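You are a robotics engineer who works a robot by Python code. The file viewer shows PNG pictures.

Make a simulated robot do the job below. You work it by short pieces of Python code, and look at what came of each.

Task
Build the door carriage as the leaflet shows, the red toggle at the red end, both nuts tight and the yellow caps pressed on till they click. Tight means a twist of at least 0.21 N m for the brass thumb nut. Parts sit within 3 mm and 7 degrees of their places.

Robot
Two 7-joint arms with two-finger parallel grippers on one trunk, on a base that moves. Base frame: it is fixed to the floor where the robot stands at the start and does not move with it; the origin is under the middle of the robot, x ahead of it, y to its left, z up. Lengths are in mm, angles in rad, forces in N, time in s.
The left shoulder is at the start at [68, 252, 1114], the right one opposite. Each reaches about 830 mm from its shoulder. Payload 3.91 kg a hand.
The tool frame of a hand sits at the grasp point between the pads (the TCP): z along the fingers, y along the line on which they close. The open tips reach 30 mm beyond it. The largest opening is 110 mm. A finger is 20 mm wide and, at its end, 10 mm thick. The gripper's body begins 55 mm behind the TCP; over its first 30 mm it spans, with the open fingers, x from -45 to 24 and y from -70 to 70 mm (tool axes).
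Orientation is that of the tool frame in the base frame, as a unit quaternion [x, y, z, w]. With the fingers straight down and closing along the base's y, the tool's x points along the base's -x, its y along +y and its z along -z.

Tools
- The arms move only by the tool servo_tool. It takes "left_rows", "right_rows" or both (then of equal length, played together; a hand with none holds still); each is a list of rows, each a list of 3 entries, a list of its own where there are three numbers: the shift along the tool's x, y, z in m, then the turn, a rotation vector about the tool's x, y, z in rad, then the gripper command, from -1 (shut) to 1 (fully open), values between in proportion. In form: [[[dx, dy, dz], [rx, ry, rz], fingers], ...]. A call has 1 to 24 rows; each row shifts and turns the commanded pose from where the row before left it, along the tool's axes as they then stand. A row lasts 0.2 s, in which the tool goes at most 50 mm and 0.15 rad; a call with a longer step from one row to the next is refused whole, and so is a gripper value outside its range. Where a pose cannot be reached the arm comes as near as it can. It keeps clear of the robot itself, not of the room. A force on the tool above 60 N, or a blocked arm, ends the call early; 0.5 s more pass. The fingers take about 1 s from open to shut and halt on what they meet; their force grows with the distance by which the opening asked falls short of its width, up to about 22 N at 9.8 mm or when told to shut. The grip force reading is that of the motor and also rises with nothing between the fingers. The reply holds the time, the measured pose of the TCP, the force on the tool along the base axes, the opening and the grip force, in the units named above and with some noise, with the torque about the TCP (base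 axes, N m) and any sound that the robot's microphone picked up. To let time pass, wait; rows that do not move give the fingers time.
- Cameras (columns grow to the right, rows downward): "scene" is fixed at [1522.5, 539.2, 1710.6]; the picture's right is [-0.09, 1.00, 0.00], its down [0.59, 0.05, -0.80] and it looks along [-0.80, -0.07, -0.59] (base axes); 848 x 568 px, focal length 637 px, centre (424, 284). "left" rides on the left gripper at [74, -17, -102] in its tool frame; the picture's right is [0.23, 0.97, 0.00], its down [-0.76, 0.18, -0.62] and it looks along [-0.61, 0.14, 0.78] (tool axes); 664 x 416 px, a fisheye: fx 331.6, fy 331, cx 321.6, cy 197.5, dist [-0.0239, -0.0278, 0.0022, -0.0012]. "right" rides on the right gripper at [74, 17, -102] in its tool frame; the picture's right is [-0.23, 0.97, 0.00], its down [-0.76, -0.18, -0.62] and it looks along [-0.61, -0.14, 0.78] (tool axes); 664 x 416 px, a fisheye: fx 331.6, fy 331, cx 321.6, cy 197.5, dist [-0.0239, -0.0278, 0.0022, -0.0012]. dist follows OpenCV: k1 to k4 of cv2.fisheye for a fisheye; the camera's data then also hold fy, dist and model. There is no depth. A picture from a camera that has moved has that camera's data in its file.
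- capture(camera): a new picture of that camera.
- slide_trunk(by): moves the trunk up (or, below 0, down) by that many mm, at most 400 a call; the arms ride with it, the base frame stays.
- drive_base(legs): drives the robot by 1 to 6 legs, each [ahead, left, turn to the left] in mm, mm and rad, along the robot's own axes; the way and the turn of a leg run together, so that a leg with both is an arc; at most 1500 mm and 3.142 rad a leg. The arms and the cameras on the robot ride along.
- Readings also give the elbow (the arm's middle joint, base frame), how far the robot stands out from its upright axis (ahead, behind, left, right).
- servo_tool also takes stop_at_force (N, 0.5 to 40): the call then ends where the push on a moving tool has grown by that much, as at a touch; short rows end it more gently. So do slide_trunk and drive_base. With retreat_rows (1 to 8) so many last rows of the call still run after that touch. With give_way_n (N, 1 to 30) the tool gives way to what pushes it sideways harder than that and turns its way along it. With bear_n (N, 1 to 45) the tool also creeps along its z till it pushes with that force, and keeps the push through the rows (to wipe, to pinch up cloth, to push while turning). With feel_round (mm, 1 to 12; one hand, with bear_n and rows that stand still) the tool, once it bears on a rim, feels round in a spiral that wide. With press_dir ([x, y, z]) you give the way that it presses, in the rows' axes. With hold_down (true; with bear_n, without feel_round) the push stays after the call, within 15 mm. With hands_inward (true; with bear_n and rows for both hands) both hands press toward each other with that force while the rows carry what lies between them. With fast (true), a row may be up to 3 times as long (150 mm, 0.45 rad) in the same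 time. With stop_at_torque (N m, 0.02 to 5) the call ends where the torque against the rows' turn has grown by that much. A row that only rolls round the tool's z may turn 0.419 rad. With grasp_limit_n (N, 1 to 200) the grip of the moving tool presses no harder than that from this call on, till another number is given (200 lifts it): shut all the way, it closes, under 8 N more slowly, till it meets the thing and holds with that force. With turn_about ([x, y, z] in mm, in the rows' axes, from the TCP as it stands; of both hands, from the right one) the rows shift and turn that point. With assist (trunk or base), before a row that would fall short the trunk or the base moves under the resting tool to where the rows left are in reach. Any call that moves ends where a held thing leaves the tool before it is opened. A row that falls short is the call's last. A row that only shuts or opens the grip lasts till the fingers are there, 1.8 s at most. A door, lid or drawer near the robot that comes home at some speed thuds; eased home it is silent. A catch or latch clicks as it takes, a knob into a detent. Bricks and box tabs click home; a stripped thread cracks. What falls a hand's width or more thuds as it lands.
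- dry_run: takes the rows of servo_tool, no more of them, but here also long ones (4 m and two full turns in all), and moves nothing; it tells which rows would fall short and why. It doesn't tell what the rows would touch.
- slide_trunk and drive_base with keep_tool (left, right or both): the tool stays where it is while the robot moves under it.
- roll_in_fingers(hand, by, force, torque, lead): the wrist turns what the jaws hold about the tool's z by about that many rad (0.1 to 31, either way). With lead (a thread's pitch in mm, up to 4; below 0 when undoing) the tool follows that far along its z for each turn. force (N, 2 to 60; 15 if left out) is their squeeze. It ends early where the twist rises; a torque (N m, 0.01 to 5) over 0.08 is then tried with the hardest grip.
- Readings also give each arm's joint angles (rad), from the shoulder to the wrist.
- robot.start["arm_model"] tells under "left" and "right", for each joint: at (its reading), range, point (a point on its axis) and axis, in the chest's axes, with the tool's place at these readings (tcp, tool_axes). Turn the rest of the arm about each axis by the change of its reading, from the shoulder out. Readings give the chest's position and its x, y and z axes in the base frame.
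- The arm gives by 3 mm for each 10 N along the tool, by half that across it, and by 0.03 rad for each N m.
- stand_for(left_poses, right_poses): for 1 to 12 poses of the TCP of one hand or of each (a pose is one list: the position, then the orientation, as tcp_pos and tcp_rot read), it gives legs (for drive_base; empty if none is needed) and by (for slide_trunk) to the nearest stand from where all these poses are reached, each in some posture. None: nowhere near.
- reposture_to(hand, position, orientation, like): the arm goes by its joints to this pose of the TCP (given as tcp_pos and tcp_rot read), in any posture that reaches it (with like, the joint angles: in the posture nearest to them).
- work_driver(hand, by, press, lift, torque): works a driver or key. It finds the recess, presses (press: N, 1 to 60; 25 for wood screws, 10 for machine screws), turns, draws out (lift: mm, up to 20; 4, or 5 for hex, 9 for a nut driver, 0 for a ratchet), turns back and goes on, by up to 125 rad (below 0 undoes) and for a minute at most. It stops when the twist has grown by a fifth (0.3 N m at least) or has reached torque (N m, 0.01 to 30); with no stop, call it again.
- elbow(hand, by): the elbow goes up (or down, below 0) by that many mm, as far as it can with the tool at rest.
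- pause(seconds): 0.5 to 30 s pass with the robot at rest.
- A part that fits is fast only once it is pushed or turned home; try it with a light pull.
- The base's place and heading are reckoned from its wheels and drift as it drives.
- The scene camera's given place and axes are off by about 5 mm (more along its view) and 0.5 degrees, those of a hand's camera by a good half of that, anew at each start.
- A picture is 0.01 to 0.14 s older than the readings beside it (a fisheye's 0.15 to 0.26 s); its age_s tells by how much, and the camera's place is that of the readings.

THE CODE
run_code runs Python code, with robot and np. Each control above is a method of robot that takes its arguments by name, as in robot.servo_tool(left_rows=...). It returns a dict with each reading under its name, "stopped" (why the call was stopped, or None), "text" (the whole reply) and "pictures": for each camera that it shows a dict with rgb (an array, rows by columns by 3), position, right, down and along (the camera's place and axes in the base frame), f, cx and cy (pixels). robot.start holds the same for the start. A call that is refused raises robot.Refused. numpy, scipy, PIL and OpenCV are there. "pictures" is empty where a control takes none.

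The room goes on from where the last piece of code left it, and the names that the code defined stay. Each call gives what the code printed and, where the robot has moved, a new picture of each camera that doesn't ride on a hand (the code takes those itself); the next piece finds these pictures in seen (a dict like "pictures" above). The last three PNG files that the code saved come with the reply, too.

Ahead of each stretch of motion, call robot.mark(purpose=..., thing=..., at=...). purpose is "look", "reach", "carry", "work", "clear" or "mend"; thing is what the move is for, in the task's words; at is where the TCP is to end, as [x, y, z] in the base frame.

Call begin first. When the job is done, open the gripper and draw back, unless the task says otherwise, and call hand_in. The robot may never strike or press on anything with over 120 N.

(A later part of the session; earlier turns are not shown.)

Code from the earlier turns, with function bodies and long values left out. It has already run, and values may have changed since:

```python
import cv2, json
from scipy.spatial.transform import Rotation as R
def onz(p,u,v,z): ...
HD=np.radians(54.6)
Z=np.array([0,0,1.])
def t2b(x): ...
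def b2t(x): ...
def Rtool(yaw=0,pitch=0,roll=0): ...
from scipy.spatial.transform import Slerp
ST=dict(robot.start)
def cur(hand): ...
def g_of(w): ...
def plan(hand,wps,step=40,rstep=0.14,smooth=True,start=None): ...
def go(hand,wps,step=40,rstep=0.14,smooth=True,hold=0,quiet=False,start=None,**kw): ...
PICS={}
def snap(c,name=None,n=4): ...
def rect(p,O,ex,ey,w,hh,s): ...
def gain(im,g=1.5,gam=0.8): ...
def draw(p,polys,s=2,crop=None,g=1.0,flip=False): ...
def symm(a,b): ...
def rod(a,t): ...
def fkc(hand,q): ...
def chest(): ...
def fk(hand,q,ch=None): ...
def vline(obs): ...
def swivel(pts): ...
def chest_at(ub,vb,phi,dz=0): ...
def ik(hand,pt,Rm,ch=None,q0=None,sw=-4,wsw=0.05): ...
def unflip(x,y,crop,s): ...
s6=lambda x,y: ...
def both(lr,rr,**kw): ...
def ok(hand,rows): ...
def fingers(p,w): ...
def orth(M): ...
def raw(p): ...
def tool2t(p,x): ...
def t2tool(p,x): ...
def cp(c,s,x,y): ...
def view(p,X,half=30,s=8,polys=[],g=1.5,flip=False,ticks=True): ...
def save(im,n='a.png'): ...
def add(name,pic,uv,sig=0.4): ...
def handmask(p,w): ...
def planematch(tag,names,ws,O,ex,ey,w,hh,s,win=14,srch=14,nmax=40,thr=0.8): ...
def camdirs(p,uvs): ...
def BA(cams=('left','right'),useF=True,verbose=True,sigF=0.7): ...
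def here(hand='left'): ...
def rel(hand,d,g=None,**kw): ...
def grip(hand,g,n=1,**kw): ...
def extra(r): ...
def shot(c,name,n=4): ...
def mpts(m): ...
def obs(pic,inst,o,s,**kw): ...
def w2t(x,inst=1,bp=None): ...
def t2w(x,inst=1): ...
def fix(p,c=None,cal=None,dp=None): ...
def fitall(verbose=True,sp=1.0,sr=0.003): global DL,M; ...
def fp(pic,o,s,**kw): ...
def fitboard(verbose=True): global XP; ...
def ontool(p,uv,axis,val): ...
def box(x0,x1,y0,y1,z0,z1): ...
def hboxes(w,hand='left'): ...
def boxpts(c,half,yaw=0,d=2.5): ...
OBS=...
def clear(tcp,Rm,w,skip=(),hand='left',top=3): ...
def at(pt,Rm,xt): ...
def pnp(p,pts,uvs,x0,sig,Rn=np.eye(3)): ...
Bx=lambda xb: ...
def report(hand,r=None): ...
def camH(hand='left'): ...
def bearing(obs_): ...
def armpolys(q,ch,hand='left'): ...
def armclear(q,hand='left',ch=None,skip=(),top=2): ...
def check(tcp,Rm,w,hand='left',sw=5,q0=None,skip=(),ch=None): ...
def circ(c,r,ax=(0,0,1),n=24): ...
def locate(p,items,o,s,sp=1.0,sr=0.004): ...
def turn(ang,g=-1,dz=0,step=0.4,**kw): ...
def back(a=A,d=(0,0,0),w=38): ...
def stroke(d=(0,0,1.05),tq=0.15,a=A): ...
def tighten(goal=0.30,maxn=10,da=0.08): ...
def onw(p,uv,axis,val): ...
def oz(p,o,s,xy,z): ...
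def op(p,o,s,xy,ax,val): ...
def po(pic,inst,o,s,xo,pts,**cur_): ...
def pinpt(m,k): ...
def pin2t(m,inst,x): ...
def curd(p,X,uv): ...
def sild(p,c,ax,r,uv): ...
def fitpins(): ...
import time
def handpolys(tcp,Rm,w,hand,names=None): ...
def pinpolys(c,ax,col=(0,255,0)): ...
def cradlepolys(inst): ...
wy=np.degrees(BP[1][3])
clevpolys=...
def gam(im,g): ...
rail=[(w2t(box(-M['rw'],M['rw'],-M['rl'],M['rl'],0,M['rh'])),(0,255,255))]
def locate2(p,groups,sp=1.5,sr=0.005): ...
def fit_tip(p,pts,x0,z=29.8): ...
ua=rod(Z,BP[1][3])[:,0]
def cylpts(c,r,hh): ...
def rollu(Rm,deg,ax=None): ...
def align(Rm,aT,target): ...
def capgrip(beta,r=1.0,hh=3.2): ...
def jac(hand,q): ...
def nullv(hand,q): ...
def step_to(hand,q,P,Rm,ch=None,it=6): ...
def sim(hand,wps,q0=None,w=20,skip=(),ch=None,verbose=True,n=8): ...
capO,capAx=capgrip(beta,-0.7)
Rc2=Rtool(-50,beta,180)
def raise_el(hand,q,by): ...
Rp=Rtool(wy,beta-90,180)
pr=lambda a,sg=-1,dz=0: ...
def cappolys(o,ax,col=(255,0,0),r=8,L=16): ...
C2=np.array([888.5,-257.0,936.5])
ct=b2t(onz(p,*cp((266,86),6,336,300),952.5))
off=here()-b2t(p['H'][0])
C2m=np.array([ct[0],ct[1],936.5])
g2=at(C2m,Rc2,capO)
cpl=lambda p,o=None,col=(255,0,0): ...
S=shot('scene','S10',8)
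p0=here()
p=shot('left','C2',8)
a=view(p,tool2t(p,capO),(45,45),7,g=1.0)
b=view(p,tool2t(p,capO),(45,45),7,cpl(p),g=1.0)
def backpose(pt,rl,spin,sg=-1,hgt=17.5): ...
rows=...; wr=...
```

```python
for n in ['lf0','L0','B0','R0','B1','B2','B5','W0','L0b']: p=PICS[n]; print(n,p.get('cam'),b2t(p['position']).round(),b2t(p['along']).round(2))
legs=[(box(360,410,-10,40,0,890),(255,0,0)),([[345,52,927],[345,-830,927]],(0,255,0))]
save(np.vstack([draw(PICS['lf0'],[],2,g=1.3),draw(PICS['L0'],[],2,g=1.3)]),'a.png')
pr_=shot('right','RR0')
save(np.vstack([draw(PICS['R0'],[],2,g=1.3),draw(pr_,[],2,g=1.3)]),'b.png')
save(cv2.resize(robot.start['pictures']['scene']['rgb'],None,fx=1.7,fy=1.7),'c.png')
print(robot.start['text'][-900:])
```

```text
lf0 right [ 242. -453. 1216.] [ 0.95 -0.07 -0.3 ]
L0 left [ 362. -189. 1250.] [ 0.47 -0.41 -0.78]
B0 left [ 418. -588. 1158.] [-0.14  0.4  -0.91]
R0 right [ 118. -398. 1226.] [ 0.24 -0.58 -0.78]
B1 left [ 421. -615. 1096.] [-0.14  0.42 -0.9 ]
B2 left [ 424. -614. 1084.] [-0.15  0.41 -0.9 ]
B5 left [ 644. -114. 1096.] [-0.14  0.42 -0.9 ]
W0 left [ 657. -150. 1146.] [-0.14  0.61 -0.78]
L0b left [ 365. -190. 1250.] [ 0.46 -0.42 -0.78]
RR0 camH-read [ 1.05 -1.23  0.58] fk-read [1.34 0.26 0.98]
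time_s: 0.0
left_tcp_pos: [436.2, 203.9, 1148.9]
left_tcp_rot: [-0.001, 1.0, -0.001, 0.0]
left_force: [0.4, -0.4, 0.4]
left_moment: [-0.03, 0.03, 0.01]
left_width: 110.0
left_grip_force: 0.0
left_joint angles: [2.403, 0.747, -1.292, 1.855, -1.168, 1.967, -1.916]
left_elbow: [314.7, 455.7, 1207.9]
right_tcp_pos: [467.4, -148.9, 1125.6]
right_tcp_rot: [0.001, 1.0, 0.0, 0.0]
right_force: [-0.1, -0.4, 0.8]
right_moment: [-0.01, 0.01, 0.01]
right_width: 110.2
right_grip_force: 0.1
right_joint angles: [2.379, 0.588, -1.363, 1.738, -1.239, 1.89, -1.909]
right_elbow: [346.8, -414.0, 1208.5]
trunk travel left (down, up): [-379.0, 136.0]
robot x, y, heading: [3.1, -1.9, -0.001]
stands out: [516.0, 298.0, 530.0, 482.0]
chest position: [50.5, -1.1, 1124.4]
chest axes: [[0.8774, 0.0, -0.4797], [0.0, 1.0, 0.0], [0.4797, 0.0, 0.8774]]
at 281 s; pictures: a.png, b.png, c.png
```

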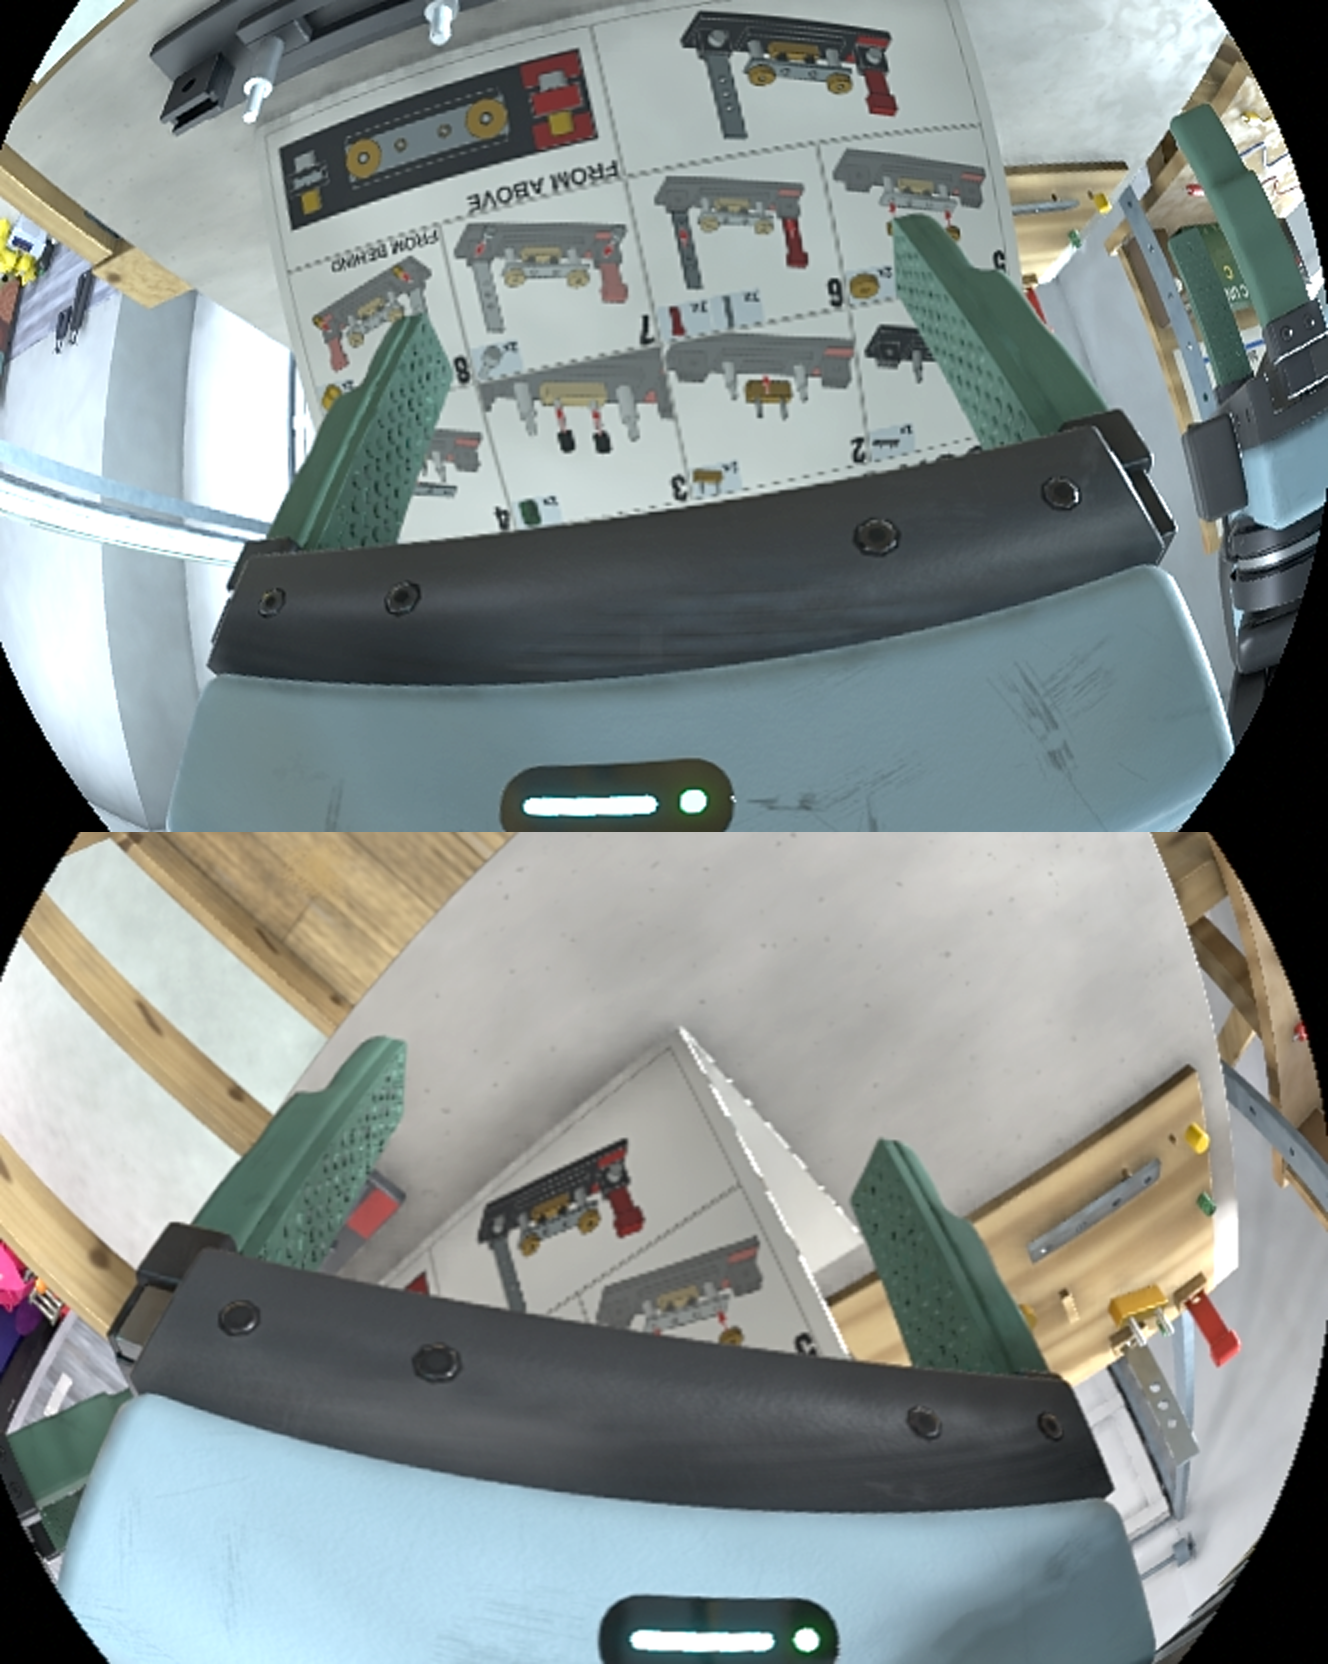

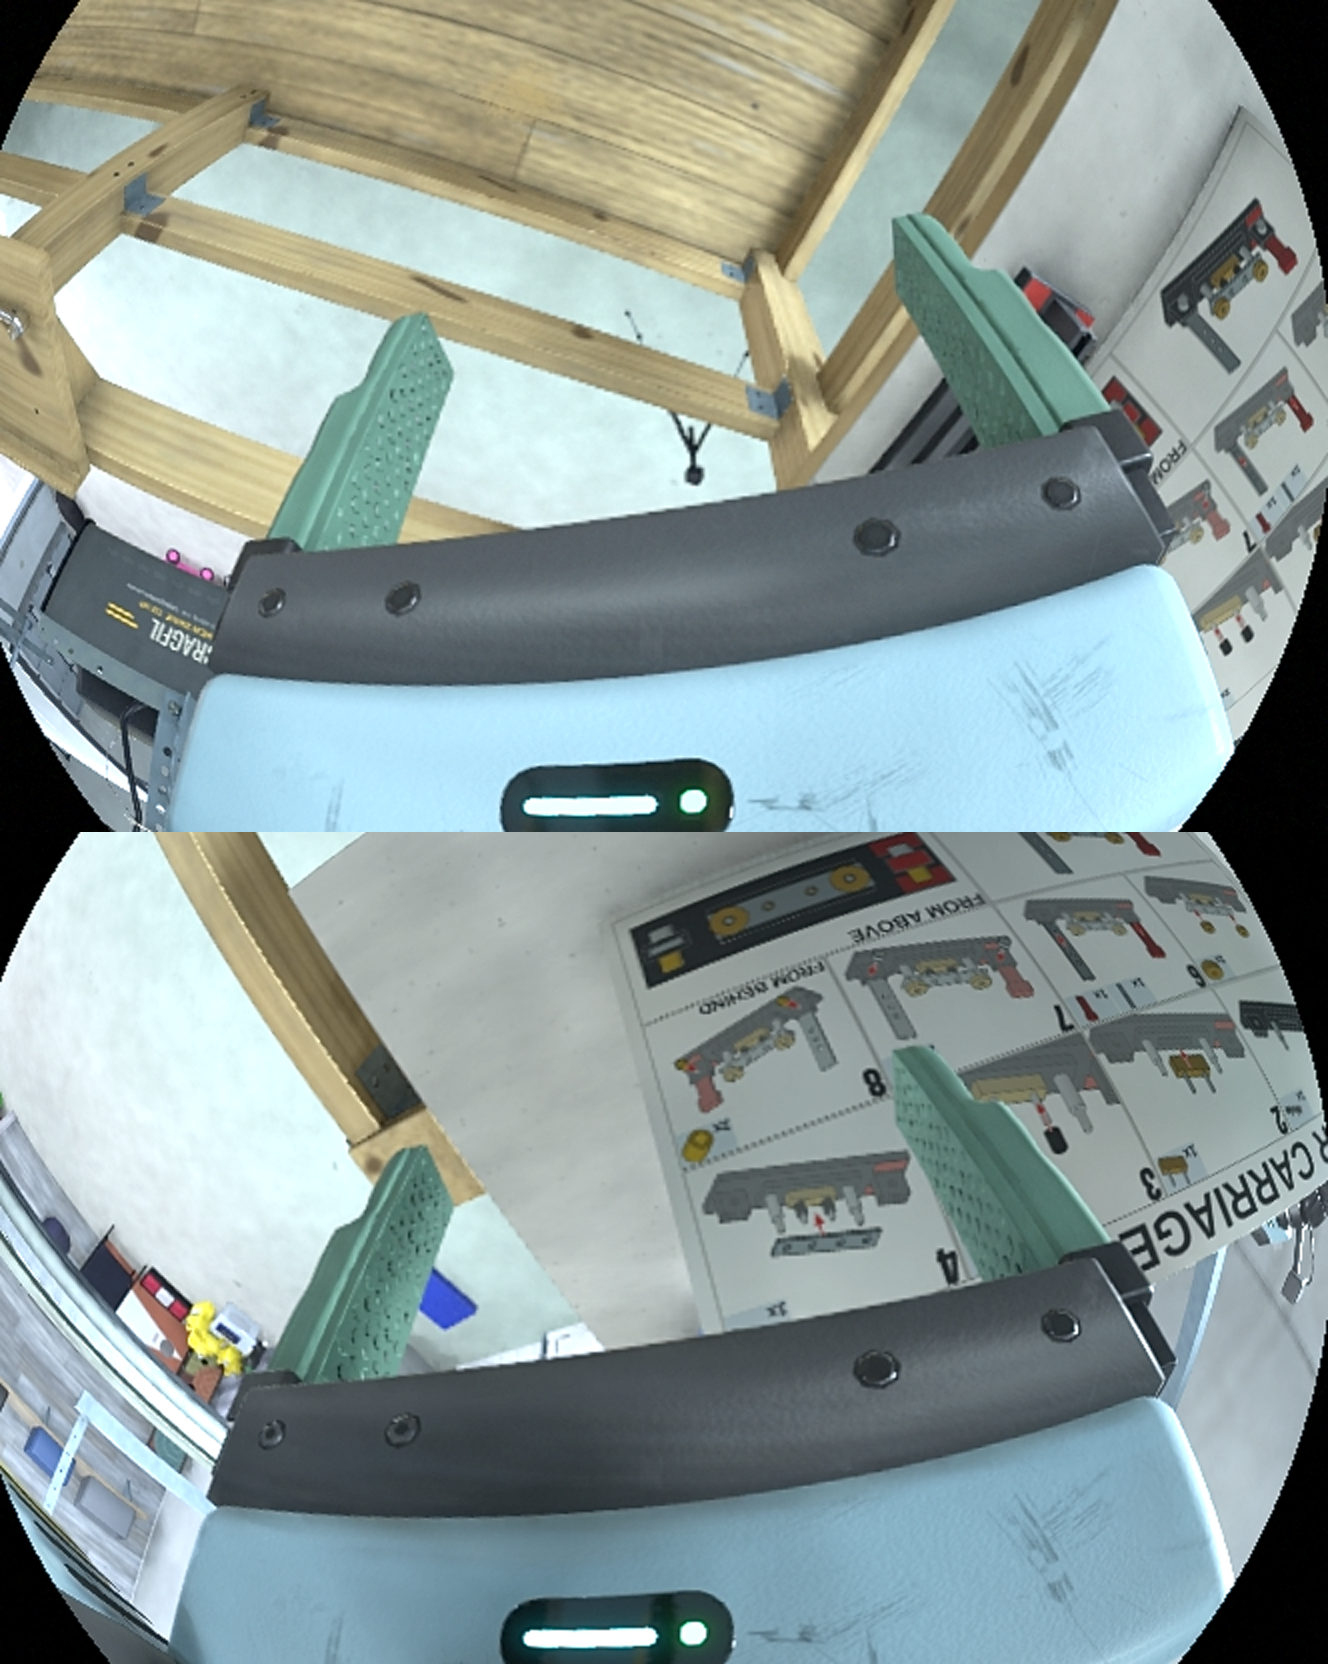

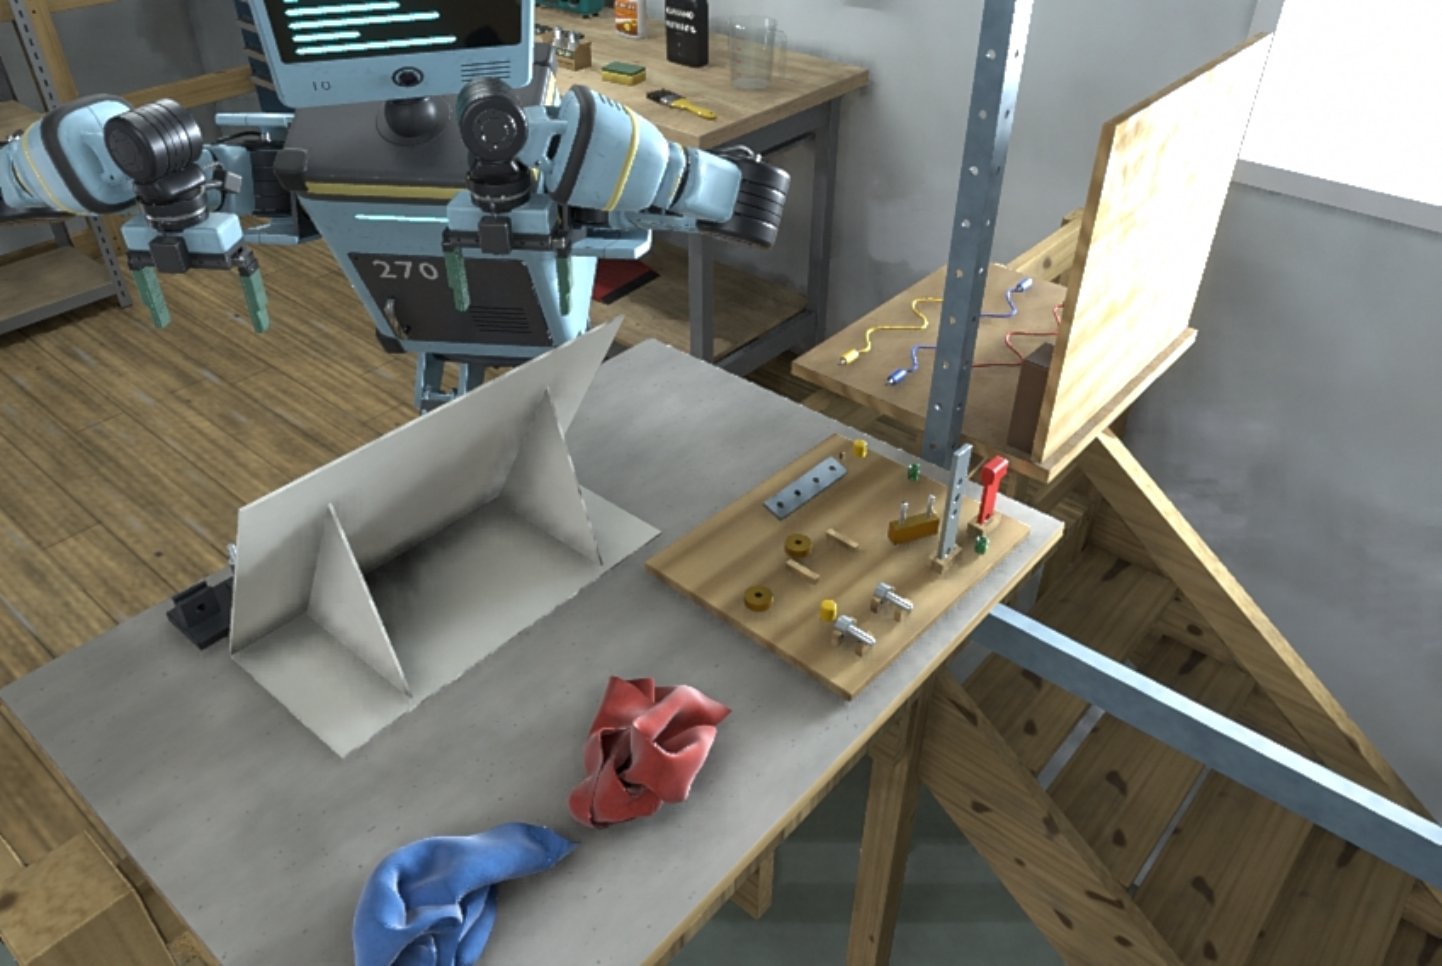

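```python
rb=np.array(ST['robot x, y, heading'],float); c_now,R_now=chest()
Rb0=R.from_euler('z',rb[2]).as_matrix(); c_loc=Rb0.T@(c_now-[rb[0],rb[1],0]); R_loc=Rb0.T@R_now
print(b2t([rb[0],rb[1],0]),np.degrees(rb[2]-HD))
def ch_at(ub,vb,phi):
    Rb_=R.from_euler('z',HD+np.radians(phi)).as_matrix(); return t2b([ub,vb,0])+Rb_@c_loc,Rb_@R_loc
bkG,RbG=backpose(34,0,0,-1); bkR,RbR=backpose(32,36,0,1)
print(clear(bkR,RbR,0,(),'right',6), (bkR-190*b2t(RbR[:,2])).round())
cO60,cA60=capgrip(62,-1)
RpR=rollu(Rtool(wy,-28,180),8); pR=at(w2t([34,97.7,15.7]),RpR,cO60)
Rc1=Rtool(-60,62,180); g1_=at([752.2,1.5,936.5],Rc1,cO60)
t0=time.time()
for ub,vb,phi in [(200,-150,-12),(200,-200,-5),(195,-240,0),(195,-190,0),(190,-280,6),(190,-230,6),(160,-130,-12),(200,-100,-18)]:
    ch=ch_at(ub,vb,phi); print((ub,vb,phi))
    for nm,hand,P,Rm,q0,sw in [('bG','right',bkG,RbG,[1.7,0,-1.8,1.7,-2.2,1.4,-1.2],10),('bR','right',bkR,RbR,[1.7,-.2,-1.8,1.7,-2.2,1.,-1.2],12),('pG','left',pr(34),Rp,[1.5,.6,-1.5,1.2,-1.2,1.8,.9],10),('pR','left',pR,RpR,[1.5,.6,-1.5,1.2,-1.2,1.8,.9],15),('c1','left',g1_,Rc1,[1.3,1.2,-1.3,1.6,-.6,.8,-1.2],5)]:
        q,e,pts=ik(hand,P,Rm,ch=ch,q0=q0,sw=sw); print('   ',nm,q.round(2),'%.0f'%e,'sw%.0f'%swivel(pts)[0],armclear(q,hand,ch,top=1))
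print(time.time()-t0)
```

```text
[ 211.37  -306.403    0.   ] -12.430306278371411
[(4.4, 'plate', 'tip-1'), (9.7, 'plate', 'tip1'), (11.9, 'clevR', 'tip-1'), (11.9, 'clevR', 'tip1'), (16.5, 'togS', 'tip1'), (16.6, 'togS', 'tip-1')] [ 489.  -89. 1102.]
(200, -150, -12)
    bG [ 1.74  0.09 -1.9   1.98 -2.33  1.42 -1.28] 0 sw10 [(38, 'leaflet', 'fa')]
    bR [ 1.7  -0.2  -1.95  1.69 -2.56  0.9  -0.78] 0 sw12 [(26, 'leaflet', 'fa')]
    pG [ 1.63  0.06 -1.79  0.65 -0.98  1.82  0.79] 0 sw10 [(79, 'bar', 'fa')]
    pR [ 1.78  0.64 -1.9   1.37 -1.2   1.66  0.92] 0 sw15 [(10, 'post', 'fa')]
    c1 [ 1.07  1.22 -1.31  1.83 -1.11  0.25 -0.88] 0 sw5 [(75, 'post', 'wr')]
(200, -200, -5)
    bG [ 1.74  0.04 -1.89  1.94 -2.29  1.48 -1.18] 0 sw10 [(23, 'leaflet', 'fa')]
    bR [ 1.7  -0.24 -1.94  1.61 -2.54  0.95 -0.72] 0 sw12 [(16, 'leaflet', 'fa')]
    pG [ 1.62 -0.06 -1.8   0.49 -1.04  1.9   0.65] 0 sw10 [(59, 'bar', 'fa')]
    pR [ 1.76  0.54 -1.88  1.24 -1.24  1.72  0.77] 0 sw15 [(23, 'post', 'fa')]
    c1 [ 1.22  1.12 -1.43  1.67 -0.78  0.38 -1.22] 0 sw5 [(75, 'post', 'wr')]
(195, -240, 0)
    bG [ 1.74  0.   -1.88  1.87 -2.26  1.51 -1.13] 0 sw10 [(15, 'leaflet', 'fa')]
    bR [ 1.69 -0.27 -1.93  1.5  -2.51  0.97 -0.71] 0 sw12 [(14, 'leaflet', 'fa')]
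    pG [ 1.6  -0.22 -1.98  0.19 -0.97  1.98  0.42] 4 sw10 [(31, 'bar', 'fa')]
    pR [ 1.74  0.46 -1.87  1.08 -1.28  1.76  0.62] 0 sw15 [(36, 'post', 'fa')]
    c1 [ 1.3   1.03 -1.49  1.51 -0.64  0.52 -1.38] 0 sw5 [(75, 'post', 'wr')]
(195, -190, 0)
    bG [ 1.74  0.15 -1.9   2.02 -2.3   1.51 -1.13] 0 sw10 [(15, 'leaflet', 'fa')]
    bR [ 1.7  -0.13 -1.94  1.69 -2.57  1.   -0.67] 0 sw12 [(9, 'leaflet', 'fa')]
    pG [ 1.59 -0.28 -1.79  0.19 -1.12  1.96  0.5 ] 19 sw6 [(37, 'bar', 'fa')]
    pR [ 1.74  0.36 -1.87  1.05 -1.24  1.75  0.69] 0 sw15 [(30, 'post', 'fa')]
    c1 [ 1.36  0.97 -1.56  1.58 -0.73  0.4  -1.24] 0 sw5 [(75, 'post', 'wr')]
(190, -280, 6)
    bG [ 1.73 -0.01 -1.88  1.81 -2.23  1.54 -1.09] 0 sw10 [(6, 'leaflet', 'el')]
    bR [ 1.68 -0.29 -1.93  1.4  -2.48  0.98 -0.71] 0 sw12 [(12, 'leaflet', 'fa')]
    pG [ 1.63 -0.26 -2.18  0.19 -0.81  1.96  0.33] 21 sw10 [(25, 'bar', 'fa')]
    pR [ 1.71  0.3  -1.86  0.83 -1.33  1.81  0.43] 0 sw15 [(52, 'post', 'fa')]
    c1 [ 1.39  0.88 -1.55  1.29 -0.54  0.68 -1.5 ] 0 sw5 [(75, 'post', 'wr')]
(190, -230, 6)
    bG [ 1.74  0.13 -1.89  1.97 -2.27  1.55 -1.07] 0 sw10 [(2, 'leaflet', 'el')]
    bR [ 1.7  -0.14 -1.94  1.61 -2.55  1.03 -0.65] 0 sw12 [(5, 'leaflet', 'fa')]
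    pG [ 1.59 -0.32 -1.75  0.19 -1.21  1.97  0.43] 32 sw3 [(28, 'bar', 'fa')]
    pR [ 1.71  0.22 -1.86  0.82 -1.29  1.81  0.5 ] 0 sw15 [(46, 'post', 'fa')]
    c1 [ 1.41  0.84 -1.6   1.38 -0.59  0.55 -1.41] 0 sw5 [(75, 'post', 'wr')]
(160, -130, -12)
    bG [ 1.74  0.15 -1.88  1.89 -2.32  1.33 -1.41] 0 sw10 [(48, 'leaflet', 'fa')]
    bR [ 1.7  -0.14 -1.93  1.61 -2.51  0.8  -0.89] 0 sw12 [(42, 'leaflet', 'fa')]
    pG [ 1.59 -0.16 -1.69  0.19 -1.15  1.93  0.59] 23 sw2 [(46, 'bar', 'fa')]
    pR [ 1.75  0.5  -1.87  1.11 -1.2   1.72  0.81] 0 sw15 [(20, 'post', 'fa')]
    c1 [ 1.24  1.11 -1.45  1.69 -0.99  0.26 -0.96] 0 sw5 [(75, 'post', 'wr')]
(200, -100, -18)
    bG [ 1.74  0.15 -1.9   2.   -2.35  1.34 -1.4 ] 0 sw10 [(48, 'leaflet', 'fa')]
    bR [ 1.71 -0.14 -1.95  1.75 -2.57  0.83 -0.85] 0 sw12 [(37, 'leaflet', 'fa')]
    pG [ 1.63  0.09 -1.79  0.67 -0.95  1.77  0.87] 0 sw10 [(89, 'bar', 'fa')]
    pR [ 1.79  0.69 -1.91  1.45 -1.16  1.62  1.03] 0 sw15 [(-3, 'post', 'fa')]
    c1 [ 0.95  1.26 -1.22  1.94 -1.79  0.18 -0.18] 0 sw5 [(75, 'post', 'wr')]
2.42935848236084
at 281 s; pictures: none, as the robot has not moved
```

```python
res=[]
for pt in (28,33,38):
  for rl in (6,8,10):
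    for spin in (55,65,75,90):
        bk,Rb=backpose(pt,rl,spin); q,e,pts=ik('right',bk+[4,0,0],Rb,q0=[1.72,-.3,-1.87,1.6,-2.2,1.3,0],sw=11)
        c=clear(bk,Rb,0,('plate','clevG'),'right',1)[0]; a=armclear(q,'right',top=1)[0]
        res.append((c[0],c[1:],a[0],round(q[1],3),pt,rl,spin))
for r_ in sorted(res,reverse=True)[:14]: print(r_)
L_=OBS['leaflet']; print(L_.min(0),L_.max(0),len(L_))
edge=[([[472,-255,928],[617,-255,1188]],(255,0,0))]
e_=L_[L_[:,1]>L_[:,1].max()-3]; print(e_[e_[:,2].argsort()][::max(1,len(e_)//6)].round())
save(view(PICS['S10'],[570,-255,1080],(70,70),6,edge,g=1.0),'a.png')
save(np.hstack([draw(PICS['Q4'],edge,2,crop=(0,0,300,300)),draw(PICS['L0'],edge,2,crop=(250,50,550,350))]),'b.png')
```

```text
(14.5, ('bar', 'tip1'), 36, np.float64(-0.359), 38, 6, 55)
(14.5, ('bar', 'tip1'), 35, np.float64(-0.325), 38, 10, 55)
(14.5, ('bar', 'tip1'), 35, np.float64(-0.342), 38, 8, 55)
(14.3, ('bar', 'tip1'), 35, np.float64(-0.329), 38, 10, 65)
(14.3, ('bar', 'tip1'), 32, np.float64(-0.327), 33, 8, 55)
(14.3, ('bar', 'tip1'), 32, np.float64(-0.345), 33, 6, 55)
(14.3, ('bar', 'tip1'), 31, np.float64(-0.309), 33, 10, 55)
(14.2, ('bar', 'tip1'), 36, np.float64(-0.346), 38, 8, 65)
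(14.2, ('bar', 'tip1'), 36, np.float64(-0.363), 38, 6, 65)
(14.1, ('bar', 'tip1'), 36, np.float64(-0.349), 38, 8, 75)
(14.1, ('bar', 'tip1'), 36, np.float64(-0.367), 38, 6, 75)
(14.1, ('bar', 'tip1'), 35, np.float64(-0.333), 38, 10, 75)
(14.1, ('bar', 'tip1'), 32, np.float64(-0.331), 33, 8, 65)
(14.1, ('bar', 'tip1'), 32, np.float64(-0.35), 33, 6, 65)
[ 471.821 -664.872  928.   ] [ 619.596 -254.872 1185.745] 1344
[[ 472. -255.  928.]
 [ 496. -255.  970.]
 [ 519. -255. 1011.]
 [ 543. -255. 1053.]
 [ 567. -255. 1094.]
 [ 591. -255. 1136.]
 [ 615. -255. 1177.]]
crop origin (281, 159) s 6
at 281 s; pictures: a.png, b.png
```

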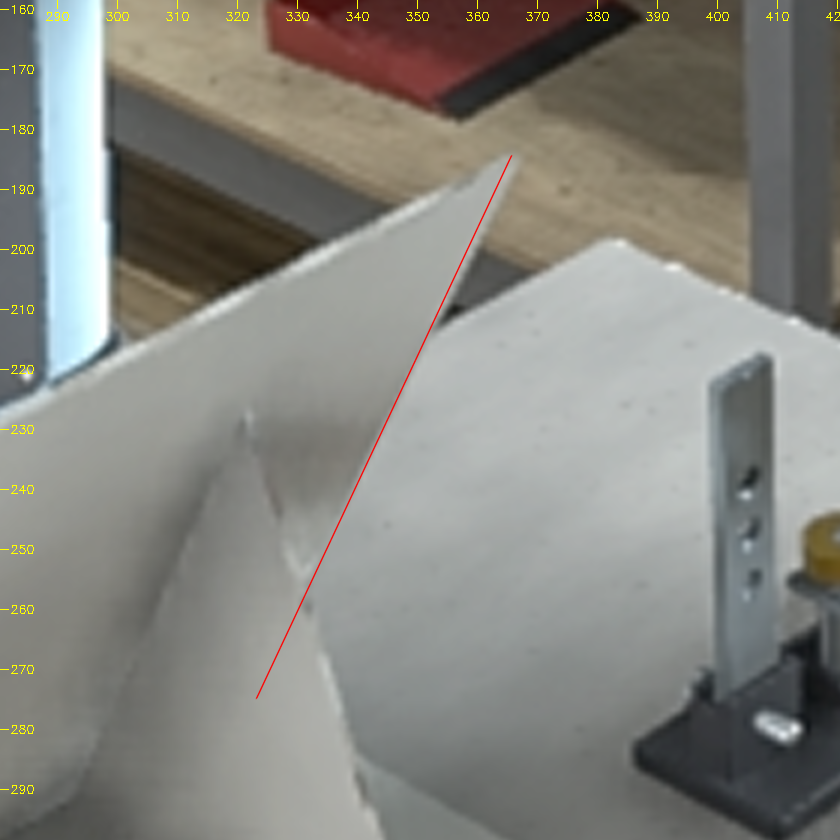

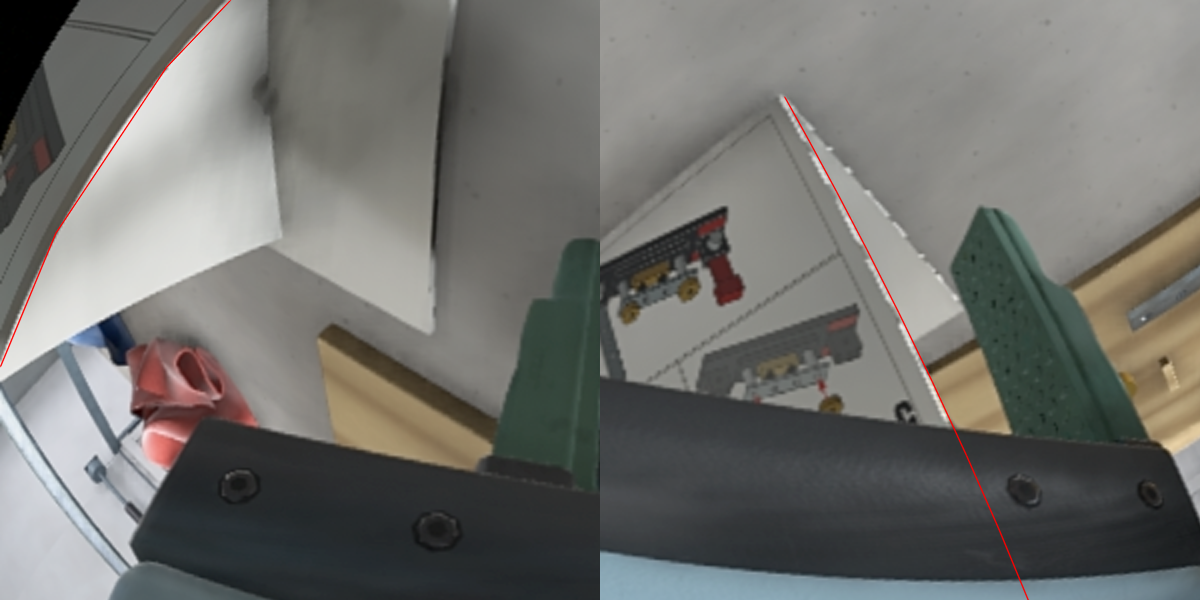

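```python
def backpose(pt,rl,spin,sg=-1,hgt=17.5):
    Rb=rollu(Rtool(wy,pt,spin),rl)
    cs=np.array([[x,y,30] for x in (-10,10) for y in (-9,9)],float); us=np.array([b2t(Rb@c)@ua for c in cs]); lead=cs[us>us.max()-2.0].mean(0)
    return at(w2t([-20.1,sg*97.7,hgt]),Rb,lead),Rb
bk,Rb=backpose(32,10,90); print(bk,clear(bk,Rb,0,(),'right',8))
R0r=cur('right')[1]; sl=Slerp([0,1],R.from_matrix([R0r,Rb]))
wr=[(np.array([500,-420,1215.]),sl(0.5).as_matrix(),-1),(np.array([530,-215,1130.]),sl(0.97).as_matrix()),(np.array([553,-186,1040.]),Rb),(bk+[-9,0,2],Rb)]
qr_=sim('right',wr+[(bk+[4,0,0],Rb)],w=0)
capO=capO+np.array([-0.5,-0.4,-0.5])
pr=lambda a,sg=-1,dz=0: at(w2t([a,sg*97.7,15.5+dz]),Rp,capO)
p0=here()
wc=[(p0+[-4,5,14],Rc2),(p0+[-16,14,36],Rtool(-47,45,180)),(np.array([800,-205,1020.]),Rtool(-28,10,180)),(pr(62,dz=22),Rtool(-3,-35,180)),(pr(38),Rp)]
ql=sim('left',wc,w=15,skip=('cap2',))
lr=plan('left',wc); rr=plan('right',wr); print(len(lr),len(rr))
n=max(len(lr),len(rr)); pad=lambda rows,n: rows+[[[0,0,0],[0,0,0],rows[-1][2]]]*(n-len(rows))
print(robot.dry_run(left_rows=pad(lr,n),right_rows=pad(rr,n))['text'])
rr2=plan('right',wr+[(bk+[8,0,0],Rb)]); print(robot.dry_run(right_rows=rr2)['text'])
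```

```text
[ 589.261 -182.453  976.083] [(6.5, 'plate', 'tip-1'), (11.1, 'clevG', 'tip1'), (11.1, 'plate', 'tip1'), (14.7, 'leaflet', 'cbox'), (16.1, 'bar', 'tip1'), (17.6, 'leaflet', 'wrist'), (19.5, 'clevG', 'tip-1'), (20.5, 'bar', 'rail')]
[ 500. -420. 1215.] q [ 1.99  0.5  -1.24  2.25 -1.4   1.6  -0.66] err 0.0 sw -3 el [ 437. -753. 1320.] (181, 'leaflet', 'el') (87.4, 'leaflet', 'tip1')
[ 530. -215. 1130.] q [ 1.97 -0.17 -1.54  1.96 -1.96  1.54  0.38] err 0.0 sw 9 el [ 504. -543. 1308.] (106, 'leaflet', 'el') (35.3, 'leaflet', 'tip1')
[ 553. -186. 1040.] q [ 1.83 -0.27 -1.74  1.8  -2.15  1.42  0.45] err 0.0 sw 9 el [ 507. -511. 1257.] (71, 'leaflet', 'fa') (27.3, 'leaflet', 'cbox')
[ 580. -182.  978.] q [ 1.73 -0.29 -1.86  1.67 -2.25  1.3   0.42] err 0.0 sw 10 el [ 505. -505. 1222.] (36, 'leaflet', 'fa') (12.9, 'plate', 'tip-1')
[ 593. -182.  976.] q [ 1.73 -0.29 -1.87  1.63 -2.24  1.28  0.38] err 0.0 sw 10 el [ 505. -505. 1221.] (29, 'leaflet', 'fa') (5.9, 'plate', 'tip-1')
[ 874. -240.  982.] q [ 1.44  0.78 -1.48  1.45 -1.82  0.53  0.04] err 0.0 sw -3 el [ 569.   89. 1162.] (46, 'togH', 'fa') (9.6, 'crA1', 'tip-1')
[ 862. -231. 1004.] q [ 1.5   0.81 -1.48  1.54 -1.9   0.68  0.2 ] err 0.0 sw -2 el [ 568.   97. 1179.] (55, 'togH', 'fa') (26.6, 'crA1', 'tip-1')
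[ 800. -205. 1020.] q [ 1.69  0.7  -1.56  1.53 -1.73  1.38  0.57] err 0.0 sw -1 el [ 592.   62. 1223.] (85, 'togH', 'fa') (32.1, 'rest2', 'tip-1')
[ 725. -181.  992.] q [ 1.61  0.54 -1.58  1.14 -1.23  1.87  0.8 ] err 0.0 sw 0 el [ 605.   14. 1195.] (96, 'bar', 'fa') (44.7, 'rest2', 'tip1')
[ 701. -181.  970.] q [ 1.55  0.56 -1.58  1.17 -1.18  1.86  0.85] err 0.0 sw 1 el [ 600.   21. 1178.] (82, 'bar', 'fa') (17.0, 'plate', 'tip-1')
14 16
every row is in reach
every row is in reach
at 281 s; pictures: scene
```

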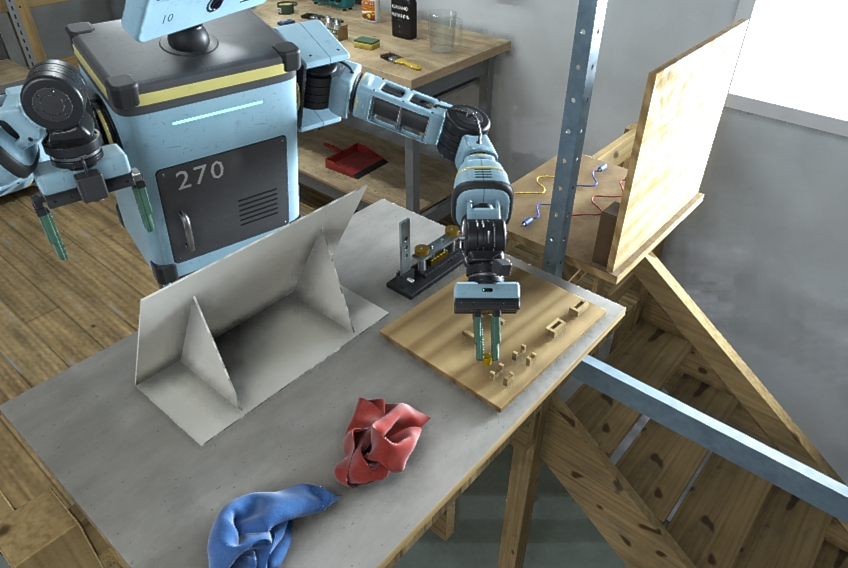

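```python
wc[-1]=(pr(34),Rp)
lr=plan('left',wc,step=25,rstep=0.108); rr=plan('right',wr,step=35,rstep=0.135); print(len(lr),len(rr))
n=max(len(lr),len(rr))+2
robot.mark(purpose='carry',thing='yellow cap',at=list(t2b(pr(34))))
r=both(pad(lr,n),pad(rr,n))
print(ST['right_joint angles'],armclear(ST['right_joint angles'],'right'))
p=shot('left','C3',10); q_=shot('right','RR1',10)
def rearpolys(sg,col=(0,255,255)):
    return [clevpolys(sg)[0],clevpolys(sg)[2]]+pinpolys(w2t([-20.1,sg*97.7,15.6]),ua)
a=view(p,w2t([20,-97.7,16]),(60,60),6,g=1.3); b=view(p,w2t([20,-97.7,16]),(60,60),6,rearpolys(-1)+cpl(p),g=1.3)
save(np.hstack([a,b]),'a.png')
save(np.vstack([draw(p,rail+clevpolys(1),2,g=1.2),draw(q_,rearpolys(-1)+cpl(p),2,g=1.4)]),'b.png')
```

```text
18 18
left tcp [ 697.8 -180.9  970.2] z [-0.646  0.014 -0.763] y [-0.017 -1.    -0.003] F [-0.4 -0.3  0. ] M [ 0.03 -0.02 -0.02] w 14.9 gf 21.9 t 285.1
right tcp [ 582.4 -181.6  978.1] z [ 0.532  0.139 -0.835] y [ 0.847 -0.103  0.522] F [-0.  -0.3  0.1] M [0.02 0.01 0.03] w 0.2 gf 16.3 t 285.1
[1.726, -0.291, -1.864, 1.66, -2.244, 1.299, 0.41] [(35, 'leaflet', 'fa'), (36, 'leaflet', 'fa')]
C3 camH-read [-1.16 -0.49 -2.05] fk-read [-0.14  0.61 -2.22]
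RR1 camH-read [-1.16 -1.65  1.32] fk-read [-0.44  0.16 -0.81]
crop origin (249, 114) s 6
crop origin (249, 114) s 6
at 285 s; pictures: scene, a.png, b.png
```

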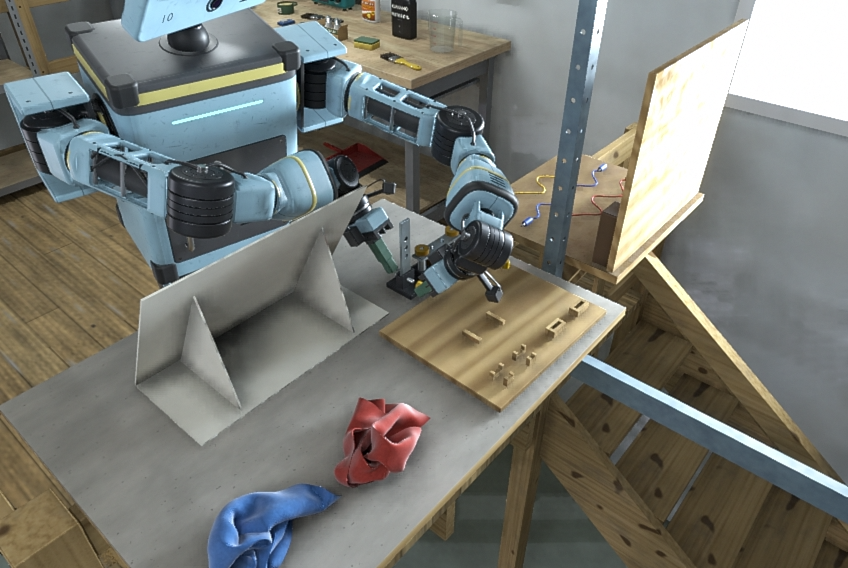

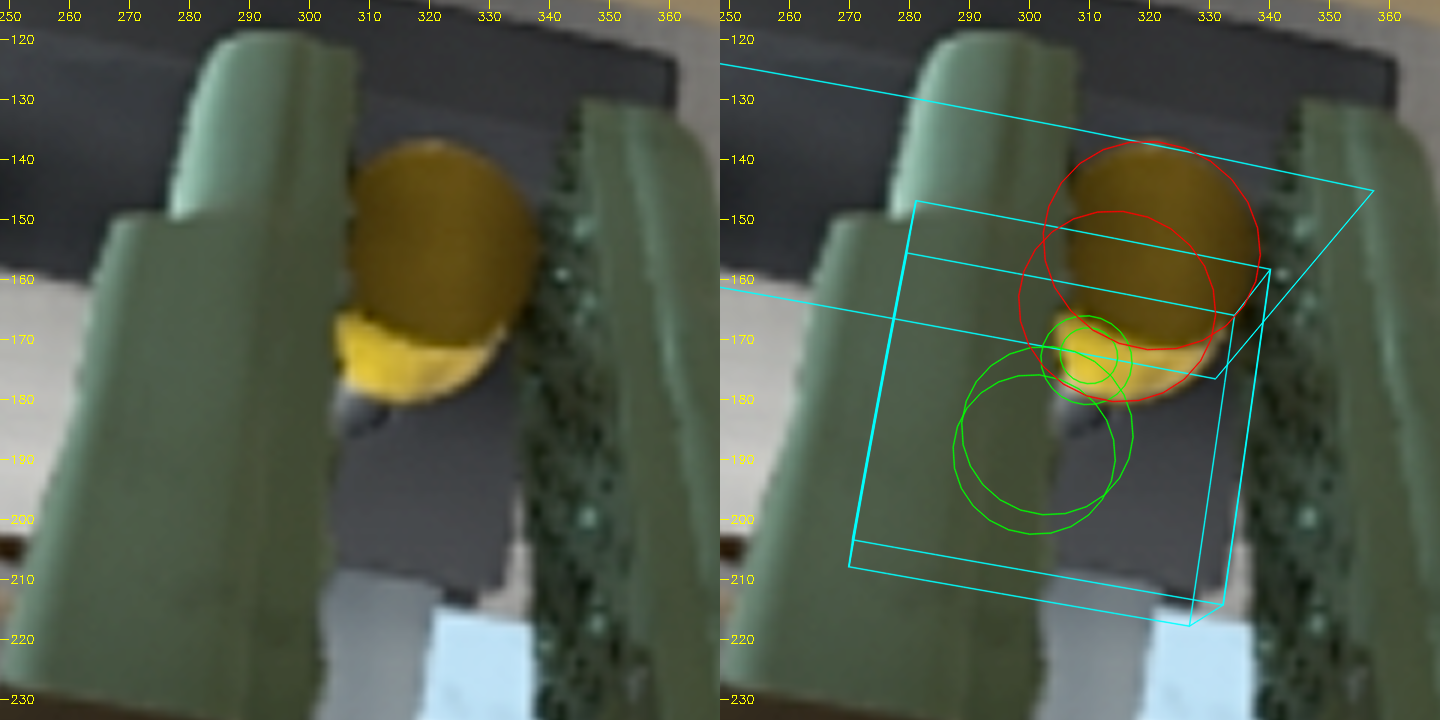

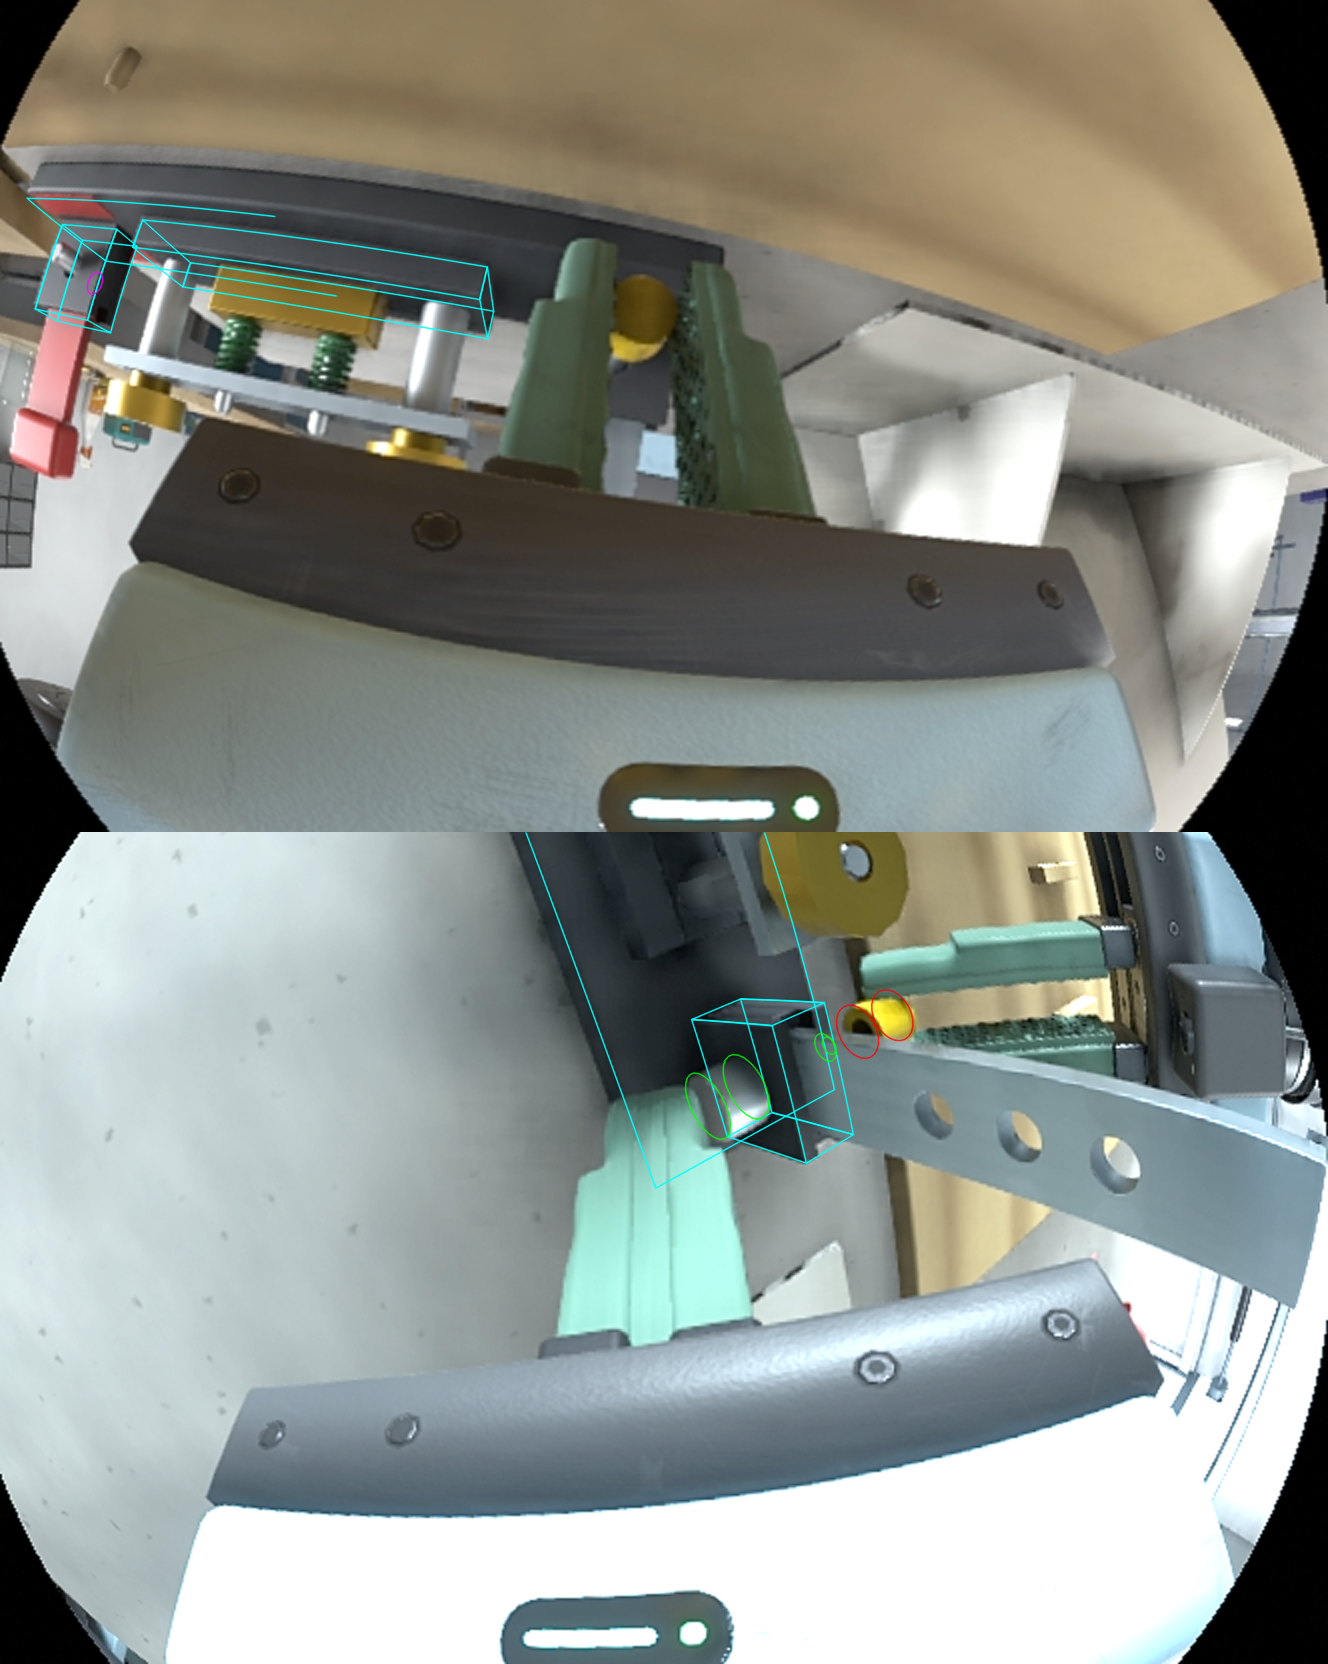

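```python
p=PICS['C3']
hp=[(w2t(circ([8.2,-97.7,16],4.6,(1,0,0))),(255,0,255)),(w2t([[33.3,0,-11],[33.3,-118,-11],[33.3,-118,0]]),(0,255,255))]
a=gam(view(p,w2t([20,-105,14]),(40,52),8,g=2.0),0.75); b=gam(view(p,w2t([20,-105,14]),(40,52),8,rearpolys(-1)[:2]+hp+cpl(p),g=2.0),0.75)
save(np.hstack([a,b]),'a.png')
a=view(p,w2t([10,40,20]),(125,50),6,g=1.6); b=view(p,w2t([10,40,20]),(125,50),6,rail+rearpolys(1),g=1.6)
save(np.vstack([a,b]),'b.png')
q_=PICS['RR1']
a=view(q_,w2t([10,-97.7,20]),(75,55),5,g=1.5); b=view(q_,w2t([10,-97.7,20]),(75,55),5,rearpolys(-1)+cpl(p),g=1.5)
save(np.hstack([a,b]),'c.png')
```

```text
crop origin (284, 121) s 8
crop origin (284, 121) s 8
crop origin (0, 97) s 6
crop origin (0, 97) s 6
crop origin (329, 60) s 5
crop origin (329, 60) s 5
at 285 s; pictures: a.png, b.png, c.png
```

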